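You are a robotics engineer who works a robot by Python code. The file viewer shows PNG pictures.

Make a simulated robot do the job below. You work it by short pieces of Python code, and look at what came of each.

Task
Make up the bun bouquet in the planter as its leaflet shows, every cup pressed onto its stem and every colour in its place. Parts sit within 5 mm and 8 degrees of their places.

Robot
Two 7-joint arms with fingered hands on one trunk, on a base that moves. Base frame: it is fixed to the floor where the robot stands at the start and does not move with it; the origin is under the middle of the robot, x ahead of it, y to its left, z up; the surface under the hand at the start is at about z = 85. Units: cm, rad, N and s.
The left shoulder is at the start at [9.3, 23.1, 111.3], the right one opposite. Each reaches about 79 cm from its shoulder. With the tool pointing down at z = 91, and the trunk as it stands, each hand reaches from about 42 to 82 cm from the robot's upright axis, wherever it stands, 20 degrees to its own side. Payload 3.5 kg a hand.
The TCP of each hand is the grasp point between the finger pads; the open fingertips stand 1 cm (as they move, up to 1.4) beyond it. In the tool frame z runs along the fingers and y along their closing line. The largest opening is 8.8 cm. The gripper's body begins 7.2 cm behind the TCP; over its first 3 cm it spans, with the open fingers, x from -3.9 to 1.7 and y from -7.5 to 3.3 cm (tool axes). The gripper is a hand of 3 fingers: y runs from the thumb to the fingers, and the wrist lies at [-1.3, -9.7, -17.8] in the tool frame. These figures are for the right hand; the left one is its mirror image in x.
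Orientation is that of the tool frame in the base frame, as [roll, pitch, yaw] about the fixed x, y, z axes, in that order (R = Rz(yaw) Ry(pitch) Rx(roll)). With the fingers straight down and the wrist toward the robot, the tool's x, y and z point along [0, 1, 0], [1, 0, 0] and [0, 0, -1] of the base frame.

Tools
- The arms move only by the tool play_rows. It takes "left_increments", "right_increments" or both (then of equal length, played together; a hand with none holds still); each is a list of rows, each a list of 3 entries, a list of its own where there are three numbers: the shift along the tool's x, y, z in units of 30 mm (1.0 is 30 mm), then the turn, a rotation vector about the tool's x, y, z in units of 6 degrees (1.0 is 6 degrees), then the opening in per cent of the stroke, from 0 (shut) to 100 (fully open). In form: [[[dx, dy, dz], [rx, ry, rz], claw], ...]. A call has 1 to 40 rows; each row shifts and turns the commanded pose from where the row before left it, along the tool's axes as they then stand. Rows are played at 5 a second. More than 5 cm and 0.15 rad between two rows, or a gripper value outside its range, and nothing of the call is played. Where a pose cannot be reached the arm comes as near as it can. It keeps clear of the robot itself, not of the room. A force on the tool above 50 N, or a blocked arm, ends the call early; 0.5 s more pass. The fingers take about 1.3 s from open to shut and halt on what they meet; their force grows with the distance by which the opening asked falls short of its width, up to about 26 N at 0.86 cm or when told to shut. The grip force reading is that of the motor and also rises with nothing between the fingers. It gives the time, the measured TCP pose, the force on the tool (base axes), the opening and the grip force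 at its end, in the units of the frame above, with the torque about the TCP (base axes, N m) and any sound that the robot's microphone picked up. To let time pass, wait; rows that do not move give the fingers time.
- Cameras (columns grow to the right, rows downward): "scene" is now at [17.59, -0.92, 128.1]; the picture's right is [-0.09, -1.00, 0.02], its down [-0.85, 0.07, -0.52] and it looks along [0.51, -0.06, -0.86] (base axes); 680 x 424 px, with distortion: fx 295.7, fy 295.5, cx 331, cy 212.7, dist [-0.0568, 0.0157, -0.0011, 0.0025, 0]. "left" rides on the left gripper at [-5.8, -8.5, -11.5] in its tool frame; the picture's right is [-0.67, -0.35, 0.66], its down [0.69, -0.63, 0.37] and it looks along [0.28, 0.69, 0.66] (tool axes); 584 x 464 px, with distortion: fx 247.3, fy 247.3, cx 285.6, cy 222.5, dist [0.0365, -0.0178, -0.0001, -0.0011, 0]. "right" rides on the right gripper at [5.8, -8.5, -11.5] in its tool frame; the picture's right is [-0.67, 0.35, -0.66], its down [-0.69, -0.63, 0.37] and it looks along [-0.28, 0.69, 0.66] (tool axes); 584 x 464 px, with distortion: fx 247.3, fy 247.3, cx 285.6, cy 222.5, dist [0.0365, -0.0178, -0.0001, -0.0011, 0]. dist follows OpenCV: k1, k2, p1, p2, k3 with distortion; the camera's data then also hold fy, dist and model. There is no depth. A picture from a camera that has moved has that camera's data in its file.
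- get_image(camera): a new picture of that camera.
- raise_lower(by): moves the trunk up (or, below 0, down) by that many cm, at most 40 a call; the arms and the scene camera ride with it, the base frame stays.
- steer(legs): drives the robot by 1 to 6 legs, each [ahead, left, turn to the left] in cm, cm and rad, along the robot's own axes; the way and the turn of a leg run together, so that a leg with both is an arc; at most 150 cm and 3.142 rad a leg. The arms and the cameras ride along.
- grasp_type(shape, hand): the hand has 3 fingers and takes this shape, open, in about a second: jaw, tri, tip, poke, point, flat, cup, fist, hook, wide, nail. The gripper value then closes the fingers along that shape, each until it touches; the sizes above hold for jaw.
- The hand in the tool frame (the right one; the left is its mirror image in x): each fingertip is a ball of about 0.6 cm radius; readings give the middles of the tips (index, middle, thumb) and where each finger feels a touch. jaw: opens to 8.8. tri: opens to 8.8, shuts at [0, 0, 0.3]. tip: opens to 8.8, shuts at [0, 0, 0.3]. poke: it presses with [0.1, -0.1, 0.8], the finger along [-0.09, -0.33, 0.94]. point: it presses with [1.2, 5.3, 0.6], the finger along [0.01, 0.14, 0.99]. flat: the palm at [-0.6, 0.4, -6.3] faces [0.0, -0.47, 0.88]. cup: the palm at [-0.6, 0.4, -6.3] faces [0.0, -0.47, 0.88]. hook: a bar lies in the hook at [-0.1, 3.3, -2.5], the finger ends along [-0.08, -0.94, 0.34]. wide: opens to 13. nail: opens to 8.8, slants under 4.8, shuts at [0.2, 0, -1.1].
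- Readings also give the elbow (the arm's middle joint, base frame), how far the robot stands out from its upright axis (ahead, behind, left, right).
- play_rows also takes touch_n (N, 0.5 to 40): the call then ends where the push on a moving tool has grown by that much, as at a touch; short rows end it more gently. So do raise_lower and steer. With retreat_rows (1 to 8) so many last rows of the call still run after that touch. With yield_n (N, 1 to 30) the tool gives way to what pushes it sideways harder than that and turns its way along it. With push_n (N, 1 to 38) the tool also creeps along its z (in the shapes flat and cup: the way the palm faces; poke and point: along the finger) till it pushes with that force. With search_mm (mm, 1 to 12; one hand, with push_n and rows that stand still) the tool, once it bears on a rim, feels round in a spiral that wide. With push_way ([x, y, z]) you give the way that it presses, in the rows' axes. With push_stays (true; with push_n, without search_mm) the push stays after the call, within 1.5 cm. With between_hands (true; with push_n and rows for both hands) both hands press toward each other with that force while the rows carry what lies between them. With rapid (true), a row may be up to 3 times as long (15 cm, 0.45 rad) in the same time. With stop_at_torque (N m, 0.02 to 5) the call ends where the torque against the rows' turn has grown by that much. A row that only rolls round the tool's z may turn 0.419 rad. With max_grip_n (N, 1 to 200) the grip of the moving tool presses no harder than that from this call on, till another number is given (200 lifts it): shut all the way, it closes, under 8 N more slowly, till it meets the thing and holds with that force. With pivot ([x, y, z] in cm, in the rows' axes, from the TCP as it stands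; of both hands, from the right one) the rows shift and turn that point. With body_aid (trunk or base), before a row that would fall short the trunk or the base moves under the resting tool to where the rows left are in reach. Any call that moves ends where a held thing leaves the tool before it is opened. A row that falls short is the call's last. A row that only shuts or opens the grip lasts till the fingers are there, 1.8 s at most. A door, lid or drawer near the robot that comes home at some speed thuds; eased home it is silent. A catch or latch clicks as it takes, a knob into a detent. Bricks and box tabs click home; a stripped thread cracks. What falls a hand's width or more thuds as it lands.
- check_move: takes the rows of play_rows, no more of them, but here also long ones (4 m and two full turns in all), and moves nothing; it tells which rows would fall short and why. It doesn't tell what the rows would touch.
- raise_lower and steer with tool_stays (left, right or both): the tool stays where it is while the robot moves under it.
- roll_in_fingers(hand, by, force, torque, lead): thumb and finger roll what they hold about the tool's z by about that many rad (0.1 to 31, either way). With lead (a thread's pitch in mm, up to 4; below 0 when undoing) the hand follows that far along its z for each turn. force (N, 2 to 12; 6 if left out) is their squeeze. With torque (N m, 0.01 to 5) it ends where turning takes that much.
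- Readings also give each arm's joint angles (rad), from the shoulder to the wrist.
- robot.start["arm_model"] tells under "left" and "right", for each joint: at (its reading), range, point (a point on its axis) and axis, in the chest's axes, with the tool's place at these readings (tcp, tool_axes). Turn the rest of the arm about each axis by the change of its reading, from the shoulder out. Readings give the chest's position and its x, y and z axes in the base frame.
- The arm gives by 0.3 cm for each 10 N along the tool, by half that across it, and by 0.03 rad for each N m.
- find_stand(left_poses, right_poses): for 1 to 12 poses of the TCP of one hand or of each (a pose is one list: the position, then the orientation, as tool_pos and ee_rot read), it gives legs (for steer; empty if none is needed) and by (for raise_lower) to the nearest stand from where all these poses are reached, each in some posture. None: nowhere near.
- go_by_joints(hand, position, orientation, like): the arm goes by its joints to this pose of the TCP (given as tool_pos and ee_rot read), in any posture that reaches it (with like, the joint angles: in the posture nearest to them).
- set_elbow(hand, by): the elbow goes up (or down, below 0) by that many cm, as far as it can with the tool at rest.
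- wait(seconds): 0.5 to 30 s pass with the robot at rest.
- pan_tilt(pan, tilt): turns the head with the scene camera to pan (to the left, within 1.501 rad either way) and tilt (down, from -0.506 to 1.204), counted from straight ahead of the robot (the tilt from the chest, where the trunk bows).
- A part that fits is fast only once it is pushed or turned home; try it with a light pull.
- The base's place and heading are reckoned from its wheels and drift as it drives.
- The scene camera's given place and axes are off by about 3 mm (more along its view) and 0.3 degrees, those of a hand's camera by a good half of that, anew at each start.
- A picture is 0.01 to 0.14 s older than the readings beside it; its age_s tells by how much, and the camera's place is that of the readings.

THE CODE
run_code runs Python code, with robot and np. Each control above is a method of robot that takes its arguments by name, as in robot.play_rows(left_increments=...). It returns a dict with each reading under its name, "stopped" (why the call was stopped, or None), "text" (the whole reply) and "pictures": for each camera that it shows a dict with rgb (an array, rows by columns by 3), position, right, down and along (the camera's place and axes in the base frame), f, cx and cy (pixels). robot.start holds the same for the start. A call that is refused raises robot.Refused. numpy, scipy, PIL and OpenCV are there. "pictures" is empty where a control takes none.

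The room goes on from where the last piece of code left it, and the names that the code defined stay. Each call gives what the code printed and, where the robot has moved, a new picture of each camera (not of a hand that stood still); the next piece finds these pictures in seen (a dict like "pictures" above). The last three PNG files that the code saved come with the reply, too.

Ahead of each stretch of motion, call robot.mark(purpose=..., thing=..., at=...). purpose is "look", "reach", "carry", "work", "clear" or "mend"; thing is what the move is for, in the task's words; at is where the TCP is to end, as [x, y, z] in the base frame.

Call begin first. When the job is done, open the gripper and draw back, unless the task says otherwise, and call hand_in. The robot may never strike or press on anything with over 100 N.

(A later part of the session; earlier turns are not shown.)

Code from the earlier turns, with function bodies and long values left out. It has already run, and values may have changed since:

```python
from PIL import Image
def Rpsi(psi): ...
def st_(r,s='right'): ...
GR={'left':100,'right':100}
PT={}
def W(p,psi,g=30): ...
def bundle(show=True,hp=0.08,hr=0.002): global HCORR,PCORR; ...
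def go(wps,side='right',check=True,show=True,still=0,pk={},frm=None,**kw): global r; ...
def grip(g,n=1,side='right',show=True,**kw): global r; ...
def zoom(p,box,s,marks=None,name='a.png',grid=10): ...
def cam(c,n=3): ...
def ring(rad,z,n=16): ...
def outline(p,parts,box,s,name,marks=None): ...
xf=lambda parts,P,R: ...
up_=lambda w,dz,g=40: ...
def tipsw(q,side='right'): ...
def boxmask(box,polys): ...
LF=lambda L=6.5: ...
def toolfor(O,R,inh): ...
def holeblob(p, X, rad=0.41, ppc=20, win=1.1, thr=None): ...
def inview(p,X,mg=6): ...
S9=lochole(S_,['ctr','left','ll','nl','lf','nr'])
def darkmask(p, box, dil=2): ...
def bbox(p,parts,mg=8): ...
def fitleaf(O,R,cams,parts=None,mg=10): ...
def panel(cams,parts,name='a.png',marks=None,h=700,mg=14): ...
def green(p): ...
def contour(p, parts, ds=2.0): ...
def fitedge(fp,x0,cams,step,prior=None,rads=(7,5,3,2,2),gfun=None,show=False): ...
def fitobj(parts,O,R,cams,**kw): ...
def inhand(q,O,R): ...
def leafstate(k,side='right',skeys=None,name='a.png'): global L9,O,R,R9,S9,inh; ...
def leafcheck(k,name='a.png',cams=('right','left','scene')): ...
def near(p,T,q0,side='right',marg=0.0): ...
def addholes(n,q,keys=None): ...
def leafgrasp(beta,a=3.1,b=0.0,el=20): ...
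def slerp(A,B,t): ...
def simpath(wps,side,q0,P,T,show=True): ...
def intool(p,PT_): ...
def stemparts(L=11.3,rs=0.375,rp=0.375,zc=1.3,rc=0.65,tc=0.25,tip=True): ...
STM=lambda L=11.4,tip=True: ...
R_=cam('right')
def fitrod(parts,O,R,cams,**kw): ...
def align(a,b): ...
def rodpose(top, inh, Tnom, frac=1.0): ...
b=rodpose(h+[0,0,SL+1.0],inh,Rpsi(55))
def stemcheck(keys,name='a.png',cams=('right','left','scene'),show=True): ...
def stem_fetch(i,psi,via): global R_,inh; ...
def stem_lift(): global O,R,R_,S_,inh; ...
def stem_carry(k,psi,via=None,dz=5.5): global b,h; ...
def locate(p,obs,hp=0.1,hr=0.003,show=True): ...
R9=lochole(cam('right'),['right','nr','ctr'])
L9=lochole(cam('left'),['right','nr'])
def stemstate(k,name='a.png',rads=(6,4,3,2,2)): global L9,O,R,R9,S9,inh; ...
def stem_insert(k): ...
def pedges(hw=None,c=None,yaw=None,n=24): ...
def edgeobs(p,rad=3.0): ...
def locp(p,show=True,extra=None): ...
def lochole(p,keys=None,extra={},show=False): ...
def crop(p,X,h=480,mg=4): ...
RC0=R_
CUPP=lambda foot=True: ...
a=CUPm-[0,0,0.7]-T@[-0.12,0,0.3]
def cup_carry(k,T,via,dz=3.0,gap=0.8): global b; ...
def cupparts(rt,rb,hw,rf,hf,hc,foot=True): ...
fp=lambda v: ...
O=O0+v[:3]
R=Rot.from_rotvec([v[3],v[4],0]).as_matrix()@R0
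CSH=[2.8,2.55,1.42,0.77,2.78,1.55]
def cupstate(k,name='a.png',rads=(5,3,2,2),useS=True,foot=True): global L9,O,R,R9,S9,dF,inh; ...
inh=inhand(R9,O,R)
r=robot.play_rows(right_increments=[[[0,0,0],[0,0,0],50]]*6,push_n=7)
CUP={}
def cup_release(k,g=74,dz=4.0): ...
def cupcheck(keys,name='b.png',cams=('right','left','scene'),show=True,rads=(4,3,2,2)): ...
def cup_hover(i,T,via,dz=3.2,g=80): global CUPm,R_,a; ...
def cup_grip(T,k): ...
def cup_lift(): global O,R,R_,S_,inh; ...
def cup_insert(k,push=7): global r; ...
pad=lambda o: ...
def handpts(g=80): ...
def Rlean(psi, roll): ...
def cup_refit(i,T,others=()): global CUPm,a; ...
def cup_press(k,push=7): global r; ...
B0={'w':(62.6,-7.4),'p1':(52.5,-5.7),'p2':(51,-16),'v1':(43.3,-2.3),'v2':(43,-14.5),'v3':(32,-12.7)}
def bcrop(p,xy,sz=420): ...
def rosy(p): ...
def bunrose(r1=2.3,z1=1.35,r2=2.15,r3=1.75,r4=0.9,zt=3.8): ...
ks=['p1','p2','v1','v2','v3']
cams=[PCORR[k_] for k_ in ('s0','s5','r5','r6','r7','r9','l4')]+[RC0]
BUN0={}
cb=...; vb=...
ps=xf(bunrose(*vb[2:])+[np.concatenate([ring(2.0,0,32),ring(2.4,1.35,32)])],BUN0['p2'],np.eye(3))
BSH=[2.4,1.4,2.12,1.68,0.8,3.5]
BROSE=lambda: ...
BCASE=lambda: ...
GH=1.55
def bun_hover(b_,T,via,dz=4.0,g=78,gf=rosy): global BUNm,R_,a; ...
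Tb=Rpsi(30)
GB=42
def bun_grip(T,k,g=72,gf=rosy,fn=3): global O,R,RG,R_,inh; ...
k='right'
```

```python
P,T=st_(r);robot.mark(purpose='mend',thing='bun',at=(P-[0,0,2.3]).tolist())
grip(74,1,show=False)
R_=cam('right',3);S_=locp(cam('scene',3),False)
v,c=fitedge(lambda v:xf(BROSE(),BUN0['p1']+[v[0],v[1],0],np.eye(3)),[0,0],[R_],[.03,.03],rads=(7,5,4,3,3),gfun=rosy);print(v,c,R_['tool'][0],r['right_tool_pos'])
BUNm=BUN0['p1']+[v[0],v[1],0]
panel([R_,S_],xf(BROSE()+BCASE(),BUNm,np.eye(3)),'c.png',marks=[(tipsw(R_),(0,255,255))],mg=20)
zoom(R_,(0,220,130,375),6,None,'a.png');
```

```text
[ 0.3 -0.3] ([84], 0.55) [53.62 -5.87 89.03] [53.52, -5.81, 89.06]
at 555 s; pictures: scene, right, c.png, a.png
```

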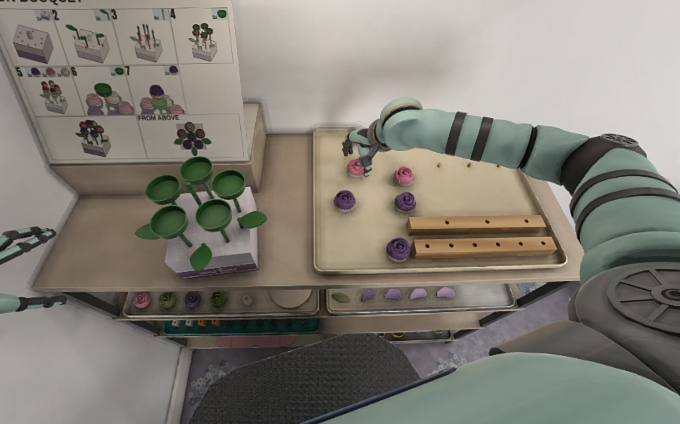

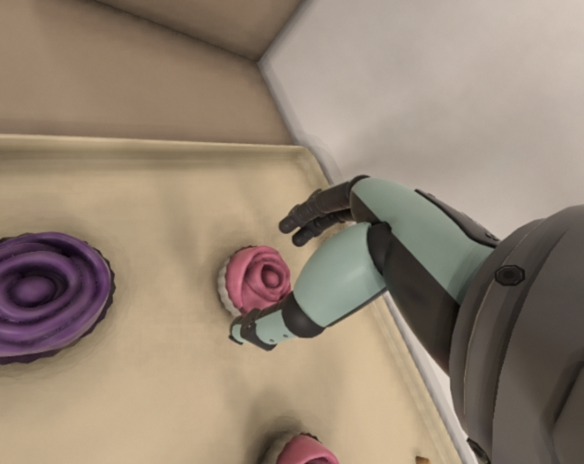

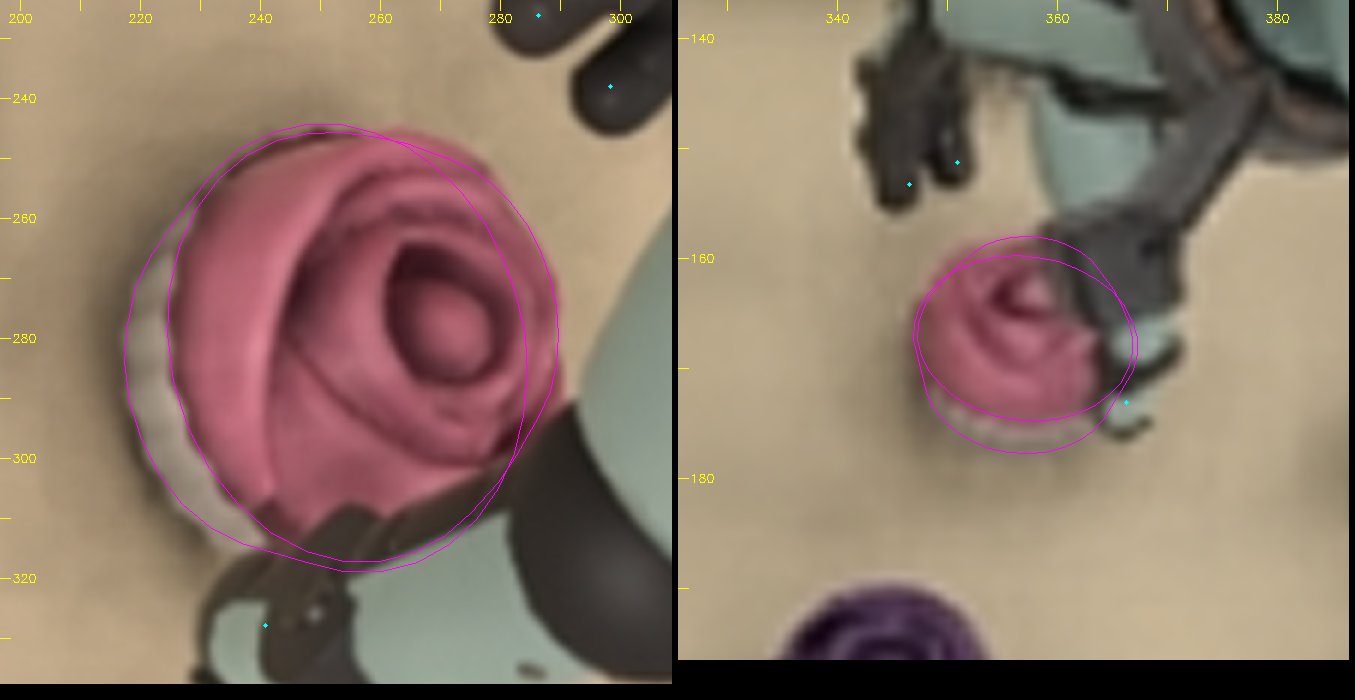

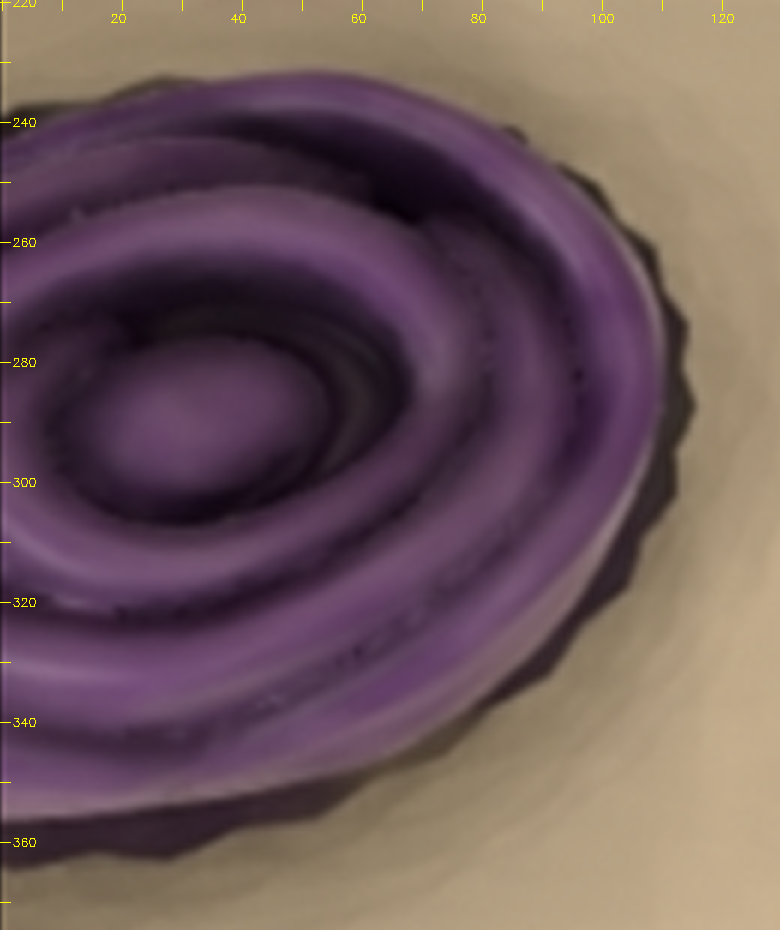

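```python
GH=0.95
a=BUNm+[0,0,GH]-Tb@[-0.15,0,0.3]
bun_grip(Tb,k,fn=3.5)
```

```text
t 559.4 | tool_pos=[53.48, -5.89, 86.62] ee_rot=[-3.134, -0.001, 2.097] force=[0.6, 0.3, 0.5] wrist_torque=[0.0, 0.01, 0.04] opening=4.29 finger_force=3.8 joint angles=[0.86, 1.014, -1.047, 1.655, 1.059, -0.967, 0.977] elbow=[29.65, -34.65, 111.94]
    right_touch: [[0.45, 2.29, 0.28], [-0.77, 2.41, 0.27], [-0.16, -2.32, 0.18]]
   ! right joints allow a turn about the tool's z of: [2.269, -1.92]
   tips [[0.49, 2.71, 0.23], [-0.92, 2.85, 0.25], [-0.03, -2.73, 0.31]]
t 560.5 | tool_pos=[53.56, -5.84, 89.65] ee_rot=[-3.134, -0.001, 2.097] force=[-0.5, 0.5, -0.1] wrist_torque=[0.01, 0.02, -0.04] opening=4.25 finger_force=2.9 joint angles=[0.899, 1.058, -1.03, 1.71, 1.127, -1.025, 0.995] elbow=[29.88, -35.04, 113.26]
    right_touch: [[0.36, 2.26, 0.34], [-0.84, 2.33, 0.31], [-0.17, -2.33, 0.15]]
   ! right joints allow a turn about the tool's z of: [1.571, -2.094]
in hand [-0.24  0.19  1.25] [-0.02 -0.02 -1.  ] ([56], 0.27) tips [[0.49, 2.71, 0.23], [-0.92, 2.85, 0.25], [-0.03, -2.73, 0.31]]
at 561 s; pictures: scene, right, b.png
```

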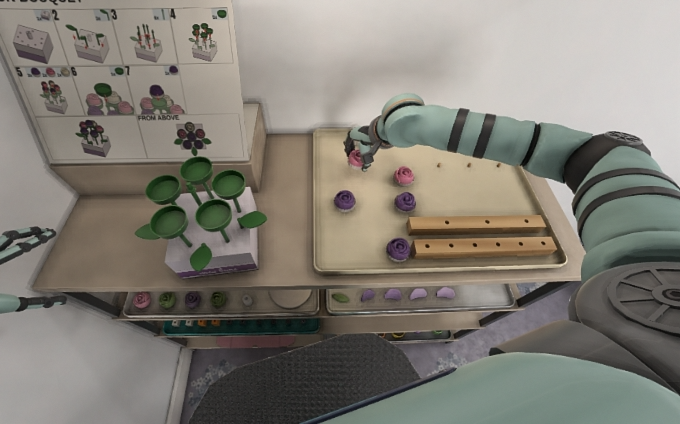

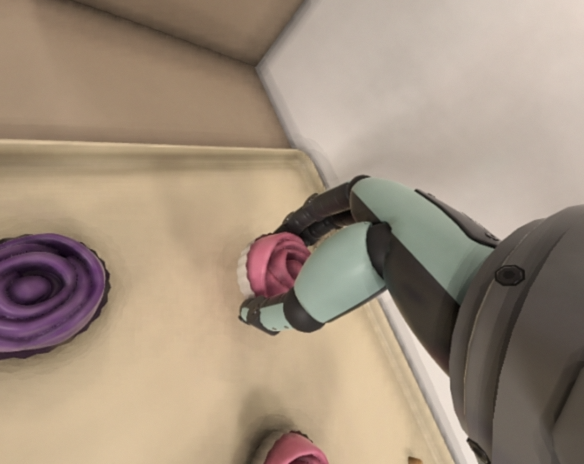

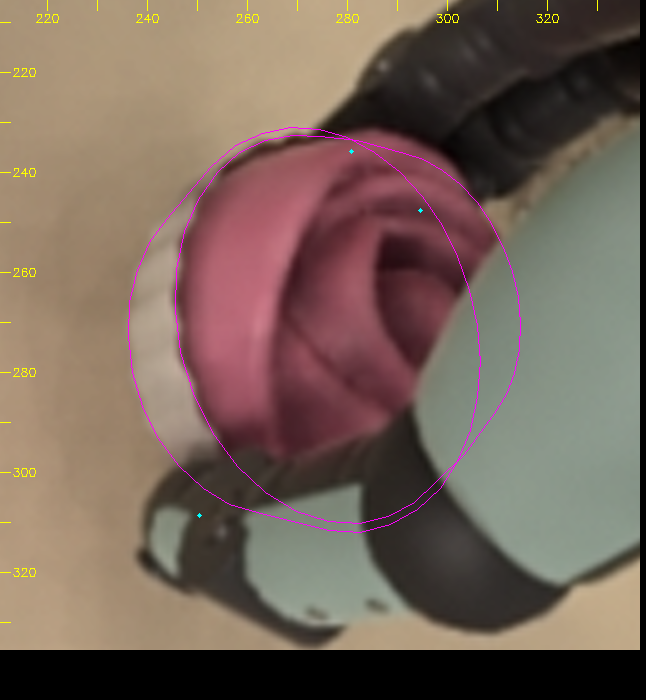

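```python
def bunstate(k,name='a.png',gf=rosy,rads=(5,4,3,3)):
    global R9,L9,S9,O,R,inh,dB
    R9=locp(cam('right'),False);L9=locp(cam('left'),False);S9=locp(cam('scene'),False)
    Ph,Th=R9['tool'];cams=[R9,L9,S9];O,R=Ph+Th@inh[0],Th@inh[1];c=None
    if gf is not None:
        O,R,c=fitrod(BROSE(),O,R,cams,rads=rads,gfun=gf,prior=lambda v:np.array([v[0]/0.1,v[1]/0.1,v[2]/0.05,v[3]/0.01,v[4]/0.01]));inh=inhand(R9,O,R)
    Co,Cr=CUP[k];dB=O-Co
    print('base-rim',dB,'axis',R[:2,2],c,'marks',R9['n'],L9['n'],S9['n'],'in hand',inh[0],inh[1][:,2],'tips over rim',tipsw(R9)[:,2]-Co[2])
    panel(cams,xf(BROSE()+BCASE(),O,R)+xf(CUPP(False),Co,Cr),name,mg=8,marks=[(tipsw(R9),(0,255,255))])
def bun_carry(k,T,via,dz=3.0,gap=0.9,gf=rosy):
    global b
    b=rodpose(CUP[k][0]+[0,0,gap],inh,T)
    go(via+[up_(b,dz,GB),up_(b,0,GB)],pk=dict(rnd=6,vmax=3.0,wmax=0.11),still=2)
    assert not r['stopped']
    bunstate(k,gf=gf)
cs=cupcheck(['right','far','left','nr','nl'],cams=('left','scene'),show=False,rads=(2,2))
P,T=st_(r)
bun_carry('right',Rpsi(30),[(P+[-2,1,7],T,GB),W((41,10,107),30,GB)],dz=2.8)
```

```text
right rim-hole [-0.27 -0.22  8.95] tilt 1.9 ([76, 60], 0.15)
far rim-hole [-0.24  0.15  8.98] tilt 1.5 ([69, 56], 0.11)
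left rim-hole [ 0.2  -0.11  8.96] tilt 1.6 ([77, 50], 0.18)
nr rim-hole [ 0.16 -0.17  8.99] tilt 1.5 ([96, 63], 0.17)
nl rim-hole [-0.25  0.03  8.99] tilt 1.2 ([97, 57], 0.22)
t 569.0 | tool_pos=[36.97, 18.83, 104.22] ee_rot=[-3.128, 0.02, 2.092] force=[1.1, -0.1, -0.2] wrist_torque=[0.01, -0.02, 0.0] opening=4.25 finger_force=3.7 joint angles=[1.513, 0.531, -1.229, 1.901, 1.477, -1.838, 1.983] elbow=[36.17, -14.46, 121.06]
    right_touch: [[0.39, 2.32, 0.35], [-0.83, 2.32, 0.44], [-0.07, -2.34, 0.23]]
   ! right joints allow a turn about the tool's z of: [1.222, -2.618]
base-rim [-0.01 -0.01  1.08] axis [-0.   -0.01] ([49, 46, 23], 0.4) marks [5, 2, 9, 6] [10, 5, 13, 7] [2, 4, 15, 11] in hand [-0.25  0.19  1.24] [-0.03 -0.02 -1.  ] tips over rim [2.04 2.05 2.04]
at 571 s; pictures: scene, right
```

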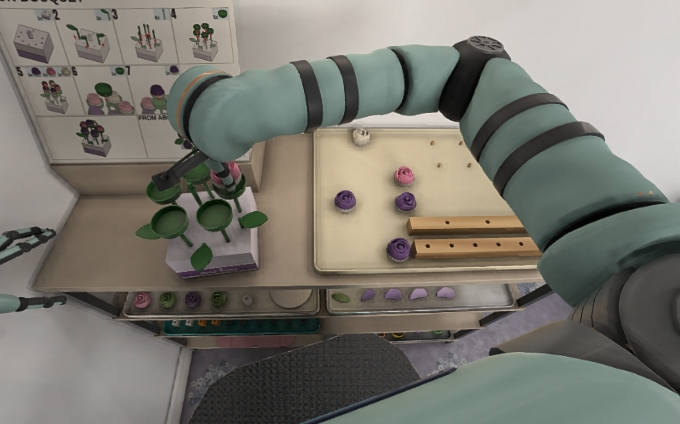

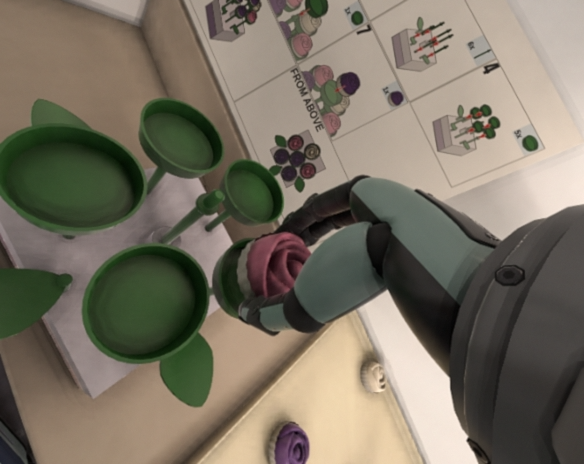

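```python
def panel(cams,parts,name='a.png',marks=None,h=700,mg=14):
    ims=[];wmax=min(800,1920/len(cams)-6)
    for p in cams:
        bx=bbox(p,parts,mg);s=max(2,int(min(h/(bx[3]-bx[1]),wmax/(bx[2]-bx[0]))));o=outline(p,parts,bx,s,None,marks);ims.append(np.pad(o,((0,max(0,h-o.shape[0])),(0,6),(0,0)))[:h])
    Image.fromarray(np.concatenate(ims,1)[:,:1960]).save(name)
Co,Cr=CUP['right']
panel([R9,L9,S9],xf(BROSE()+BCASE(),O,R)+xf(CUPP(False),Co,Cr),'a.png',mg=8,marks=[(tipsw(R9),(0,255,255))])
bx=(425,90,515,175);Image.fromarray(np.concatenate([outline(L9,xf(BROSE()+BCASE(),O,R),bx,10,None),zoom(L9,bx,10,None,None)],1)).save('b.png')
```

```text
at 571 s; pictures: a.png, b.png
```

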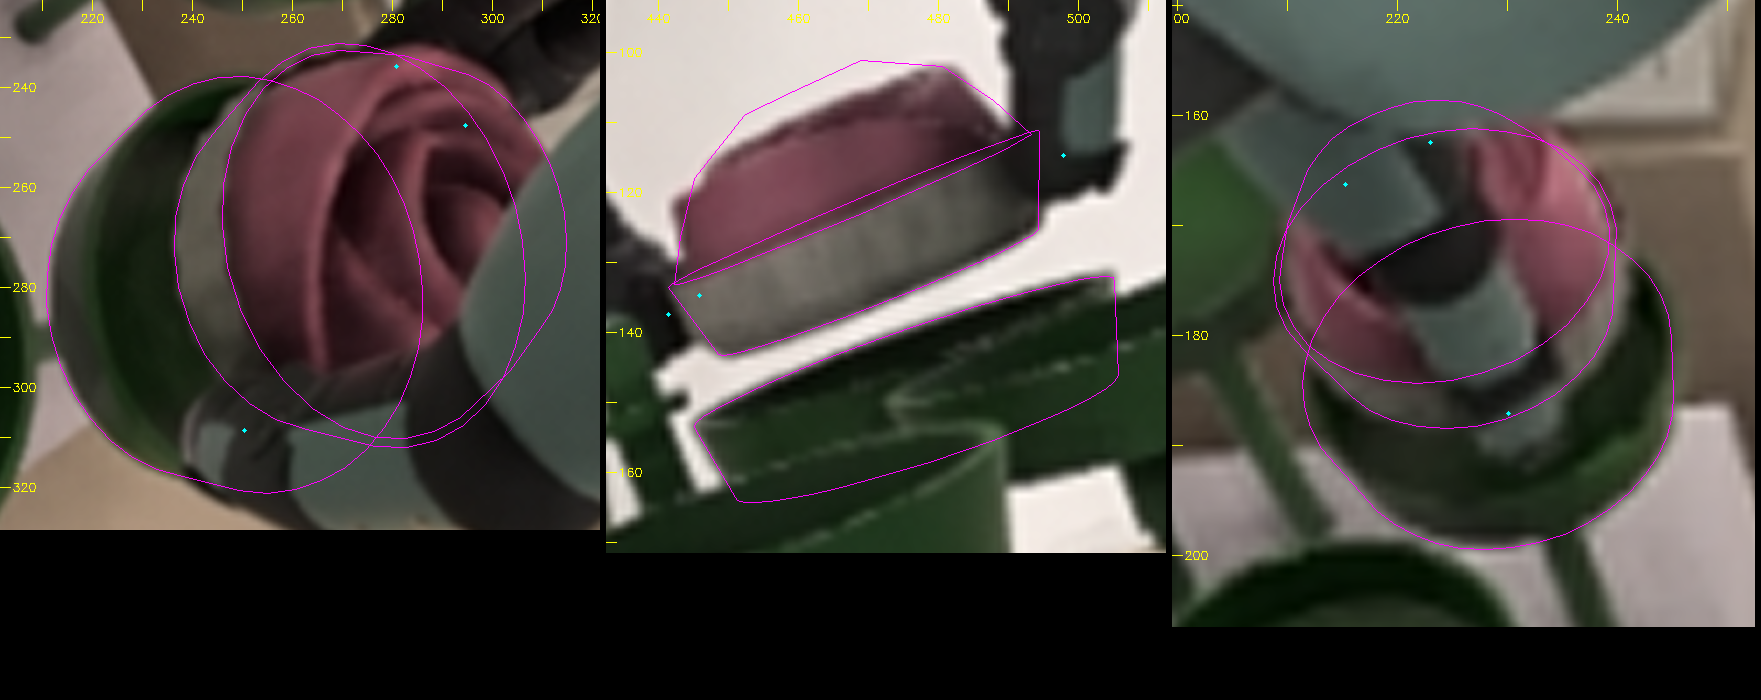

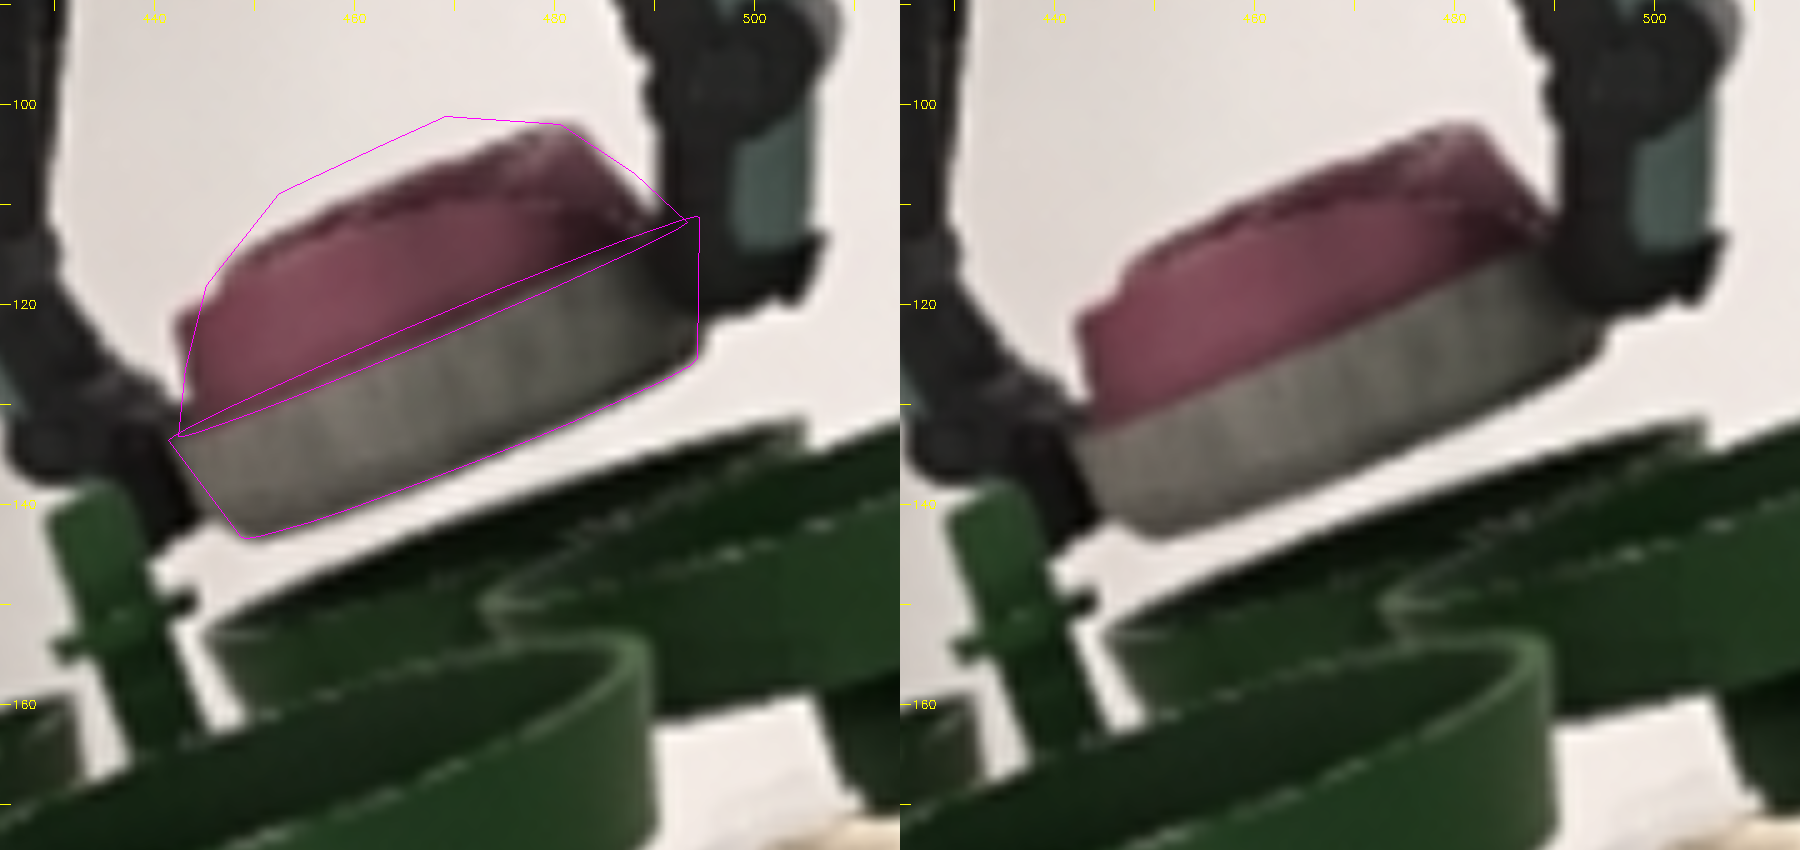

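```python
BSH=[2.35,1.3,2.15,1.75,1.0,3.05]
BCASE=lambda:[np.concatenate([ring(2.15,0,32),ring(2.47,1.27,32)])]
BUN={}
def bun_set(k,gf=rosy,up=4.5,gopen=68):
    global r
    Ph,Th=R9['tool'];dz=tipsw(R9)[:,2].mean()-CUP[k][0][2]-0.55
    p1=Ph-[dB[0]*0.9,dB[1]*0.9,0.5]
    go([(p1,Th,GB),(p1-[0,0,dz-0.5],Th,GB)],frm=R9['tool'],pk=dict(vmax=0.4,ease=False,rnd=0),check=False,touch_n=2.0)
    bunstate(k,'b.png',gf=gf)
    if dB[2]>-0.15 or np.hypot(*dB[:2])>0.3: print('NOT IN');return False
    return bun_release(k,up,gopen)
def bun_release(k,up=4.5,gopen=68):
    global r
    P,T=st_(r);robot.mark(purpose='clear',thing='bun',at=(P+[0,0,up]).tolist())
    r=robot.play_rows(right_increments=[[[0,0,0],[0,0,0],g] for g in (53,57,61,gopen)]);GR['right']=gopen;print([l for l in r['text'].split('\n') if 'heard' in l or 'stopped' in l])
    go([(P+[0,0,up],T,gopen+4)],pk=dict(vmax=2.0),show=False,check=False);return True
def buncheck(keys,name='a.png',cams=('right','left','scene'),gf=rosy):
    cs=[locp(cam(c),False) for c in cams];ps=[]
    for k in keys:
        Co,Cr=CUP[k];Co2,Cr2,c=fitrod(CUPP(),Co,Cr,cs,rads=(4,3,2,2));CUP[k]=(Co2,Cr2)
        O_,Rr=Co2-1.22*Cr2[:,2],Cr2;c2=None
        if gf is not None: O_,Rr,c2=fitrod(BROSE(),O_,Rr,cs,rads=(4,3,3),gfun=gf,prior=lambda v:np.array([v[3]/0.02,v[4]/0.02]))
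        BUN[k]=(O_,Rr);print(k,'cup rim-hole',Co2-PT['H'+k],'tilt %.1f'%np.degrees(np.arccos(Cr2[2,2])),c,'| bun base-rim',O_-Co2,'tilt %.1f'%np.degrees(np.arccos(Rr[2,2])),c2)
        ps+=xf(BROSE()+BCASE(),O_,Rr)+xf(CUPP(False),Co2,Cr2)
    panel(cs,ps,name,mg=8);return cs
if bun_set('right'): cs=buncheck(['right'])
```

```text
t 574.2 | tool_pos=[36.85, 18.88, 103.11] ee_rot=[-3.128, 0.02, 2.093] force=[0.1, -0.3, -0.5] wrist_torque=[0.0, -0.01, -0.02] opening=4.28 finger_force=3.2 joint angles=[1.494, 0.524, -1.243, 1.902, 1.445, -1.827, 1.984] elbow=[36.08, -14.46, 120.74]
    right_touch: [[0.4, 2.36, 0.42], [-0.79, 2.36, 0.28], [-0.04, -2.29, 0.23]]
   ! right joints allow a turn about the tool's z of: [1.222, -2.618]
   ! stopped in row 4 (right hand): the force on the tool changed by as much as was asked; the commanded pose now lies on the row's line, as far along as the tool got
base-rim [-0.15  0.03  0.11] axis [ 0.02 -0.01] ([59, 57, 20], 0.48) marks [3, 0, 10, 5] [10, 3, 12, 7] [1, 5, 14, 10] in hand [-0.18  0.17  1.18] [-0.04  0.   -1.  ] tips over rim [0.8  1.01 1.17]
NOT IN
at 576 s; pictures: scene, right, b.png
```

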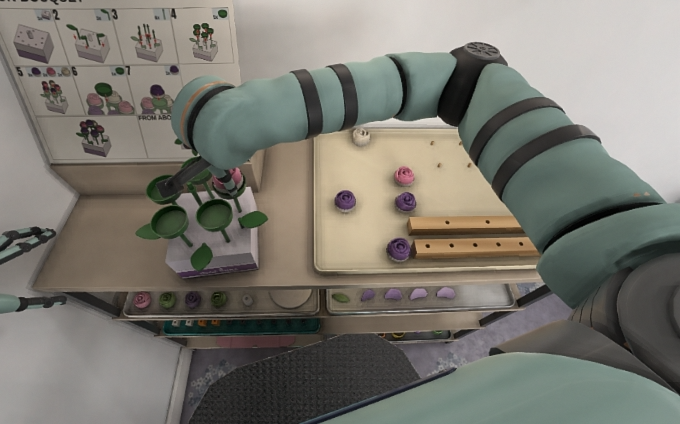

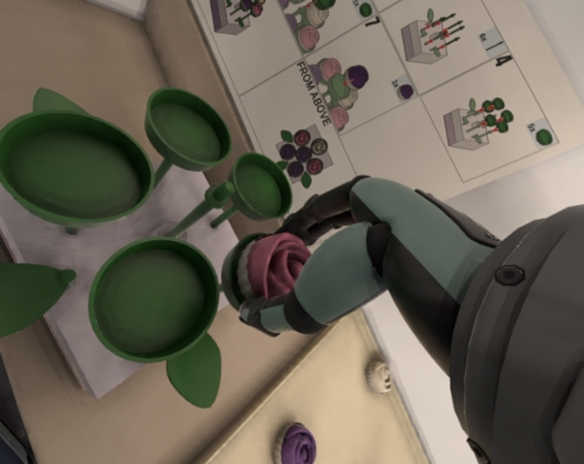

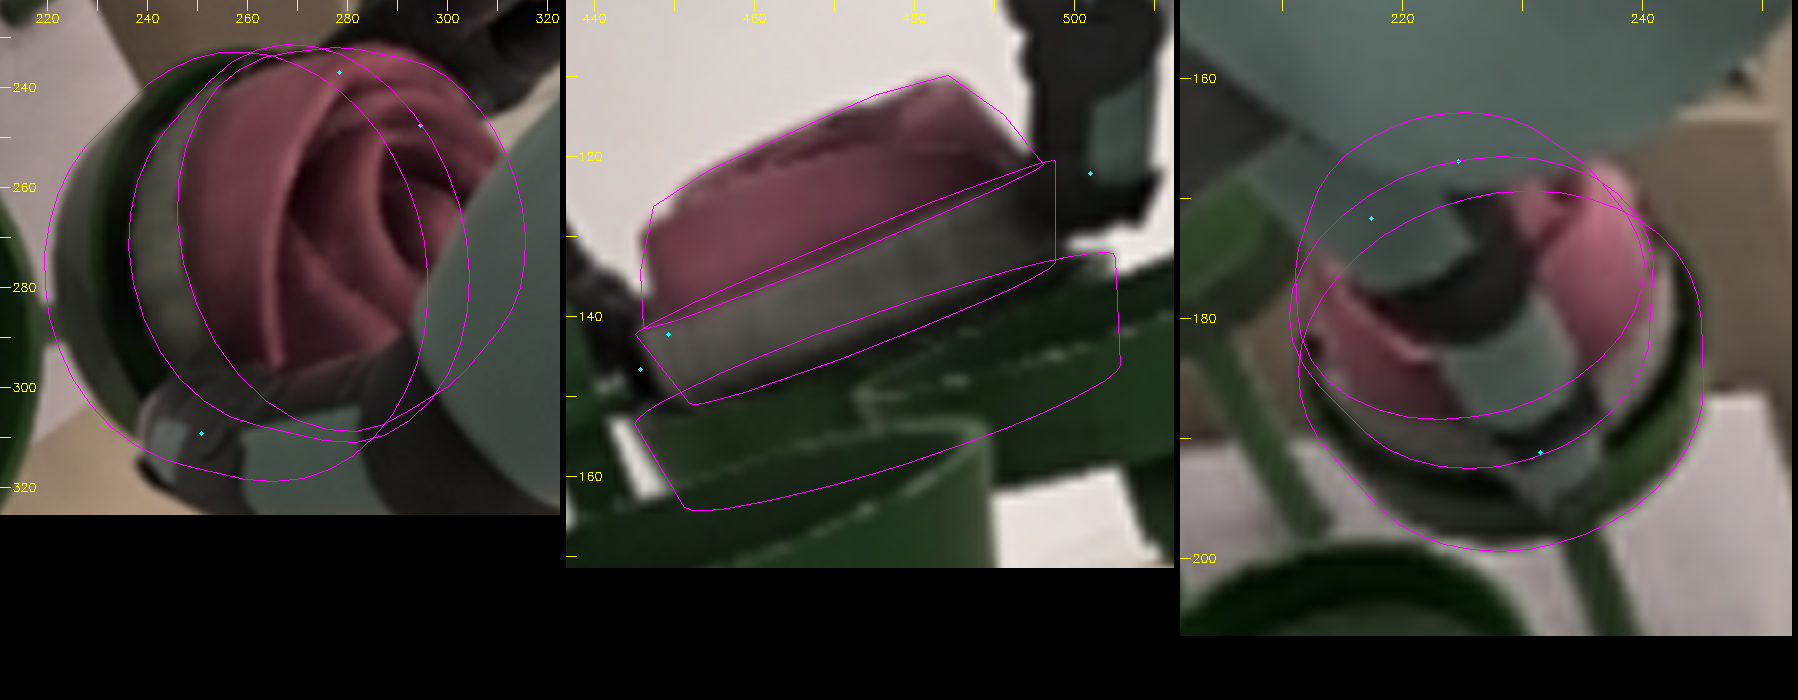

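```python
Ph,Th=R9['tool']
go([(Ph-[dB[0]*0.7,dB[1]*0.7,0.4],Th,GB)],frm=R9['tool'],pk=dict(vmax=0.2,ease=False),check=False,touch_n=3.0)
bunstate('right','b.png')
```

```text
t 578.9 | tool_pos=[36.98, 18.77, 103.09] ee_rot=[-3.131, 0.021, 2.09] force=[-0.4, 1.0, 0.9] wrist_torque=[0.04, -0.04, 0.0] opening=4.14 finger_force=3.5 joint angles=[1.492, 0.527, -1.243, 1.902, 1.443, -1.826, 1.981] elbow=[36.08, -14.46, 120.74]
    right_touch: [[0.58, 2.51, 0.67], [-0.89, 2.31, 0.3], [-0.09, -2.3, 0.28]]
   ! right joints allow a turn about the tool's z of: [1.222, -2.618]
   ! stopped in row 3 (right hand): the force on the tool changed by as much as was asked; the commanded pose now lies on the row's line, as far along as the tool got
base-rim [-0.1  -0.03  0.04] axis [ 0.04 -0.02] ([56, 57, 21], 0.5) marks [6, 0, 9, 6] [10, 6, 13, 7] [1, 4, 14, 10] in hand [-0.14  0.13  1.2 ] [-0.06  0.01 -1.  ] tips over rim [0.78 0.85 1.03]
at 581 s; pictures: scene, b.png
```

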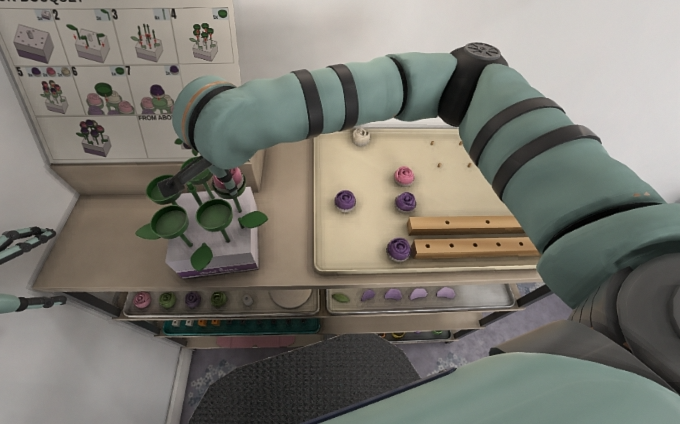

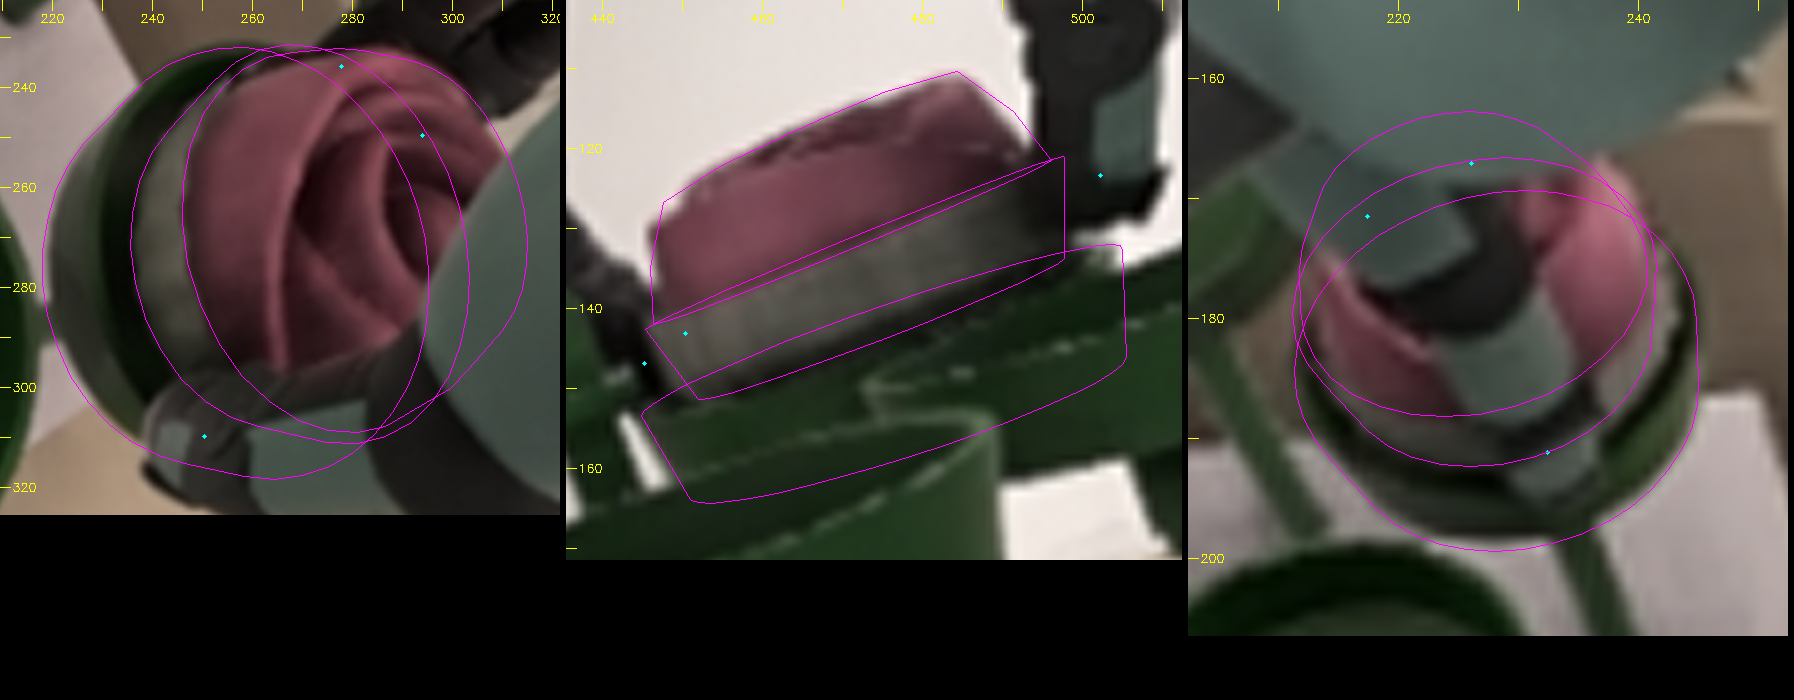

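```python
bun_release('right');cs=buncheck(['right'])
```

```text
[]
right cup rim-hole [-0.01 -0.38  8.76] tilt 9.9 ([52, 29, 18], 0.33) | bun base-rim [-0.53  0.24 -0.81] tilt 13.0 ([76, 53, 32], 0.67)
at 586 s; pictures: scene, right, a.png
```

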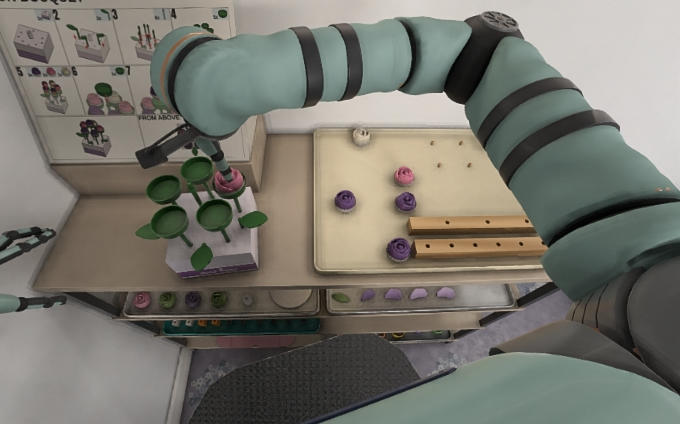

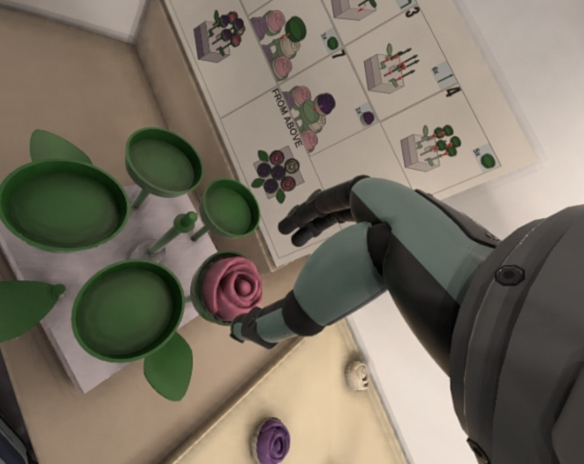

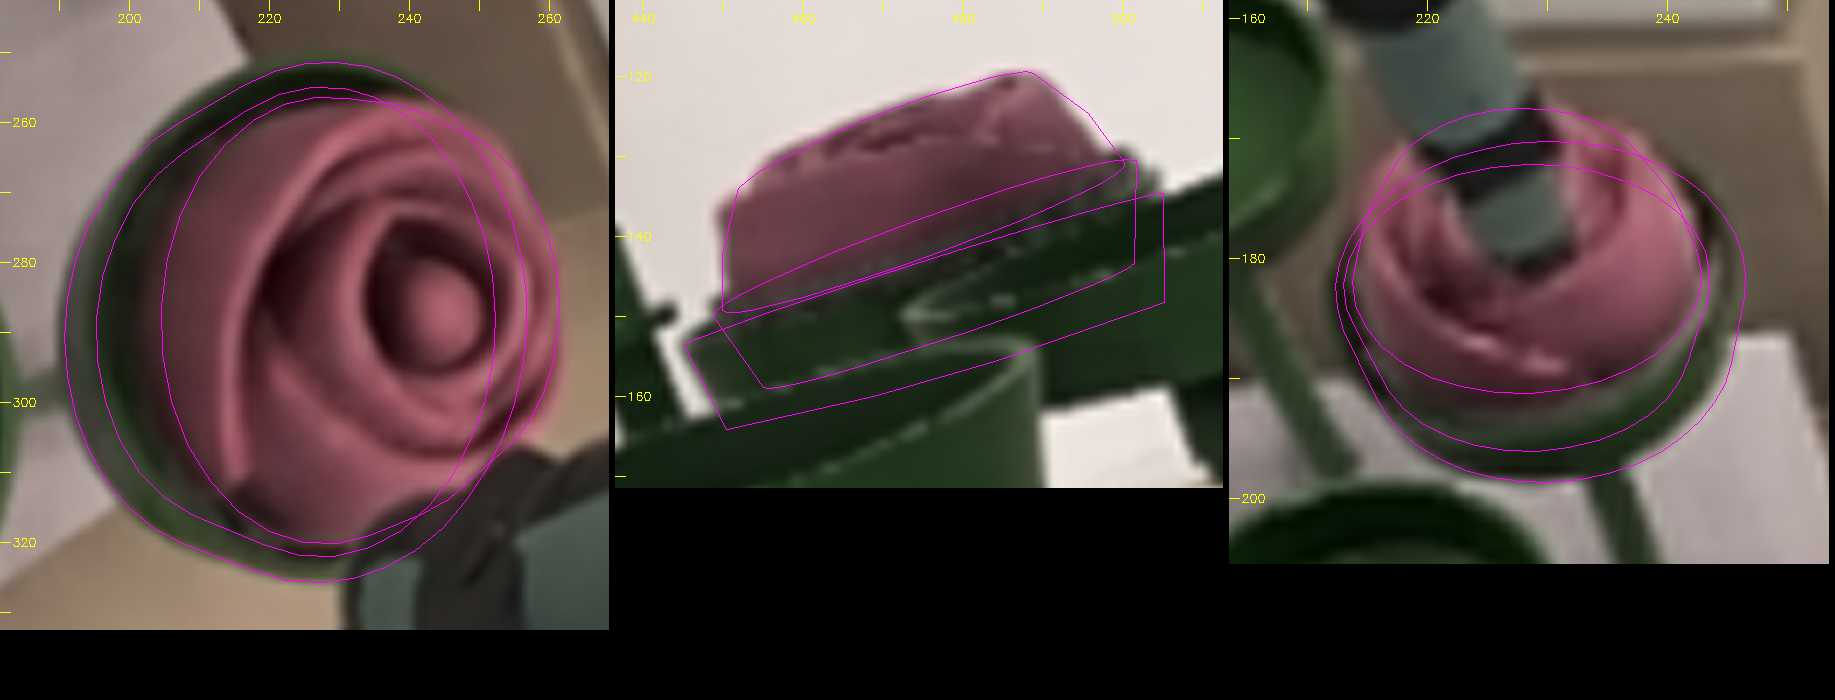

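```python
def cuppose(k,t):
    Rr=align(np.array([0,0,1.]),np.array([t[0],t[1],1.])/np.linalg.norm([t[0],t[1],1.]));piv=PT['H'+k]-[0,0,1.5 if k=='ctr' else 2.0]
    return piv+Rr[:,2]*((10.0+1.5) if k=='ctr' else 8.98+2.0),Rr
def cupfit(k,cs,t0=None,rads=(4,3,2,2)):
    top=8.47 if k=='ctr' else 7.45
    parts=CUPP()+[np.concatenate([ring(0.355,-CSH[4]-0.23),ring(0.355,-CSH[4]+1.3-top+0.3)])]
    t0=np.zeros(2) if t0 is None else t0
    t,c=fitedge(lambda t:xf(parts,*cuppose(k,t)),t0,cs,[.003,.003],rads=rads,prior=lambda t:t/0.03);CUP[k]=cuppose(k,t);return t,c
SEAT=1.2
def buncheck(keys,name='a.png',cams=('right','left','scene'),gf=rosy,cs=None,raw='c.png'):
    cs=cs or [locp(cam(c,4),False) for c in cams];ps=[]
    for k in keys:
        t,c=cupfit(k,cs);Co,Cr=CUP[k];O_,Rr=Co-SEAT*Cr[:,2],Cr;c2=None
        ps+=xf(BROSE()+BCASE(),O_,Rr)+xf(CUPP(False),Co,Cr)
        if gf is not None: O_,Rr,c2=fitrod(BROSE(),O_,Rr,cs,rads=(4,3,3),gfun=gf,prior=lambda v:np.array([v[3]/0.01,v[4]/0.01]))
        BUN[k]=(O_,Rr);print(k,'cup rim-hole',Co-PT['H'+k],c,'| bun base-rim',O_-Co,'tilt %.1f'%np.degrees(np.arccos(Rr[2,2])),c2)
    panel(cs,ps,name,mg=8)
    if raw:
        ims=[]
        for p in cs:
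            bx=bbox(p,ps,8);s=max(2,int(min(700/(bx[3]-bx[1]),(1920/len(cs)-6)/(bx[2]-bx[0]))));o=zoom(p,bx,s,None,None);o=(255*(o/255.)**0.7).astype(np.uint8);ims.append(np.pad(o,((0,max(0,700-o.shape[0])),(0,6),(0,0)))[:700])
        Image.fromarray(np.concatenate(ims,1)[:,:1960]).save(raw)
    return cs
cs=buncheck(['right'])
```

```text
right cup rim-hole [0.   0.   8.98] ([14, 40, 32], 1.02) | bun base-rim [-0.13 -0.39 -1.01] tilt 3.1 ([75, 52, 35], 0.58)
at 590 s; pictures: a.png, c.png
```

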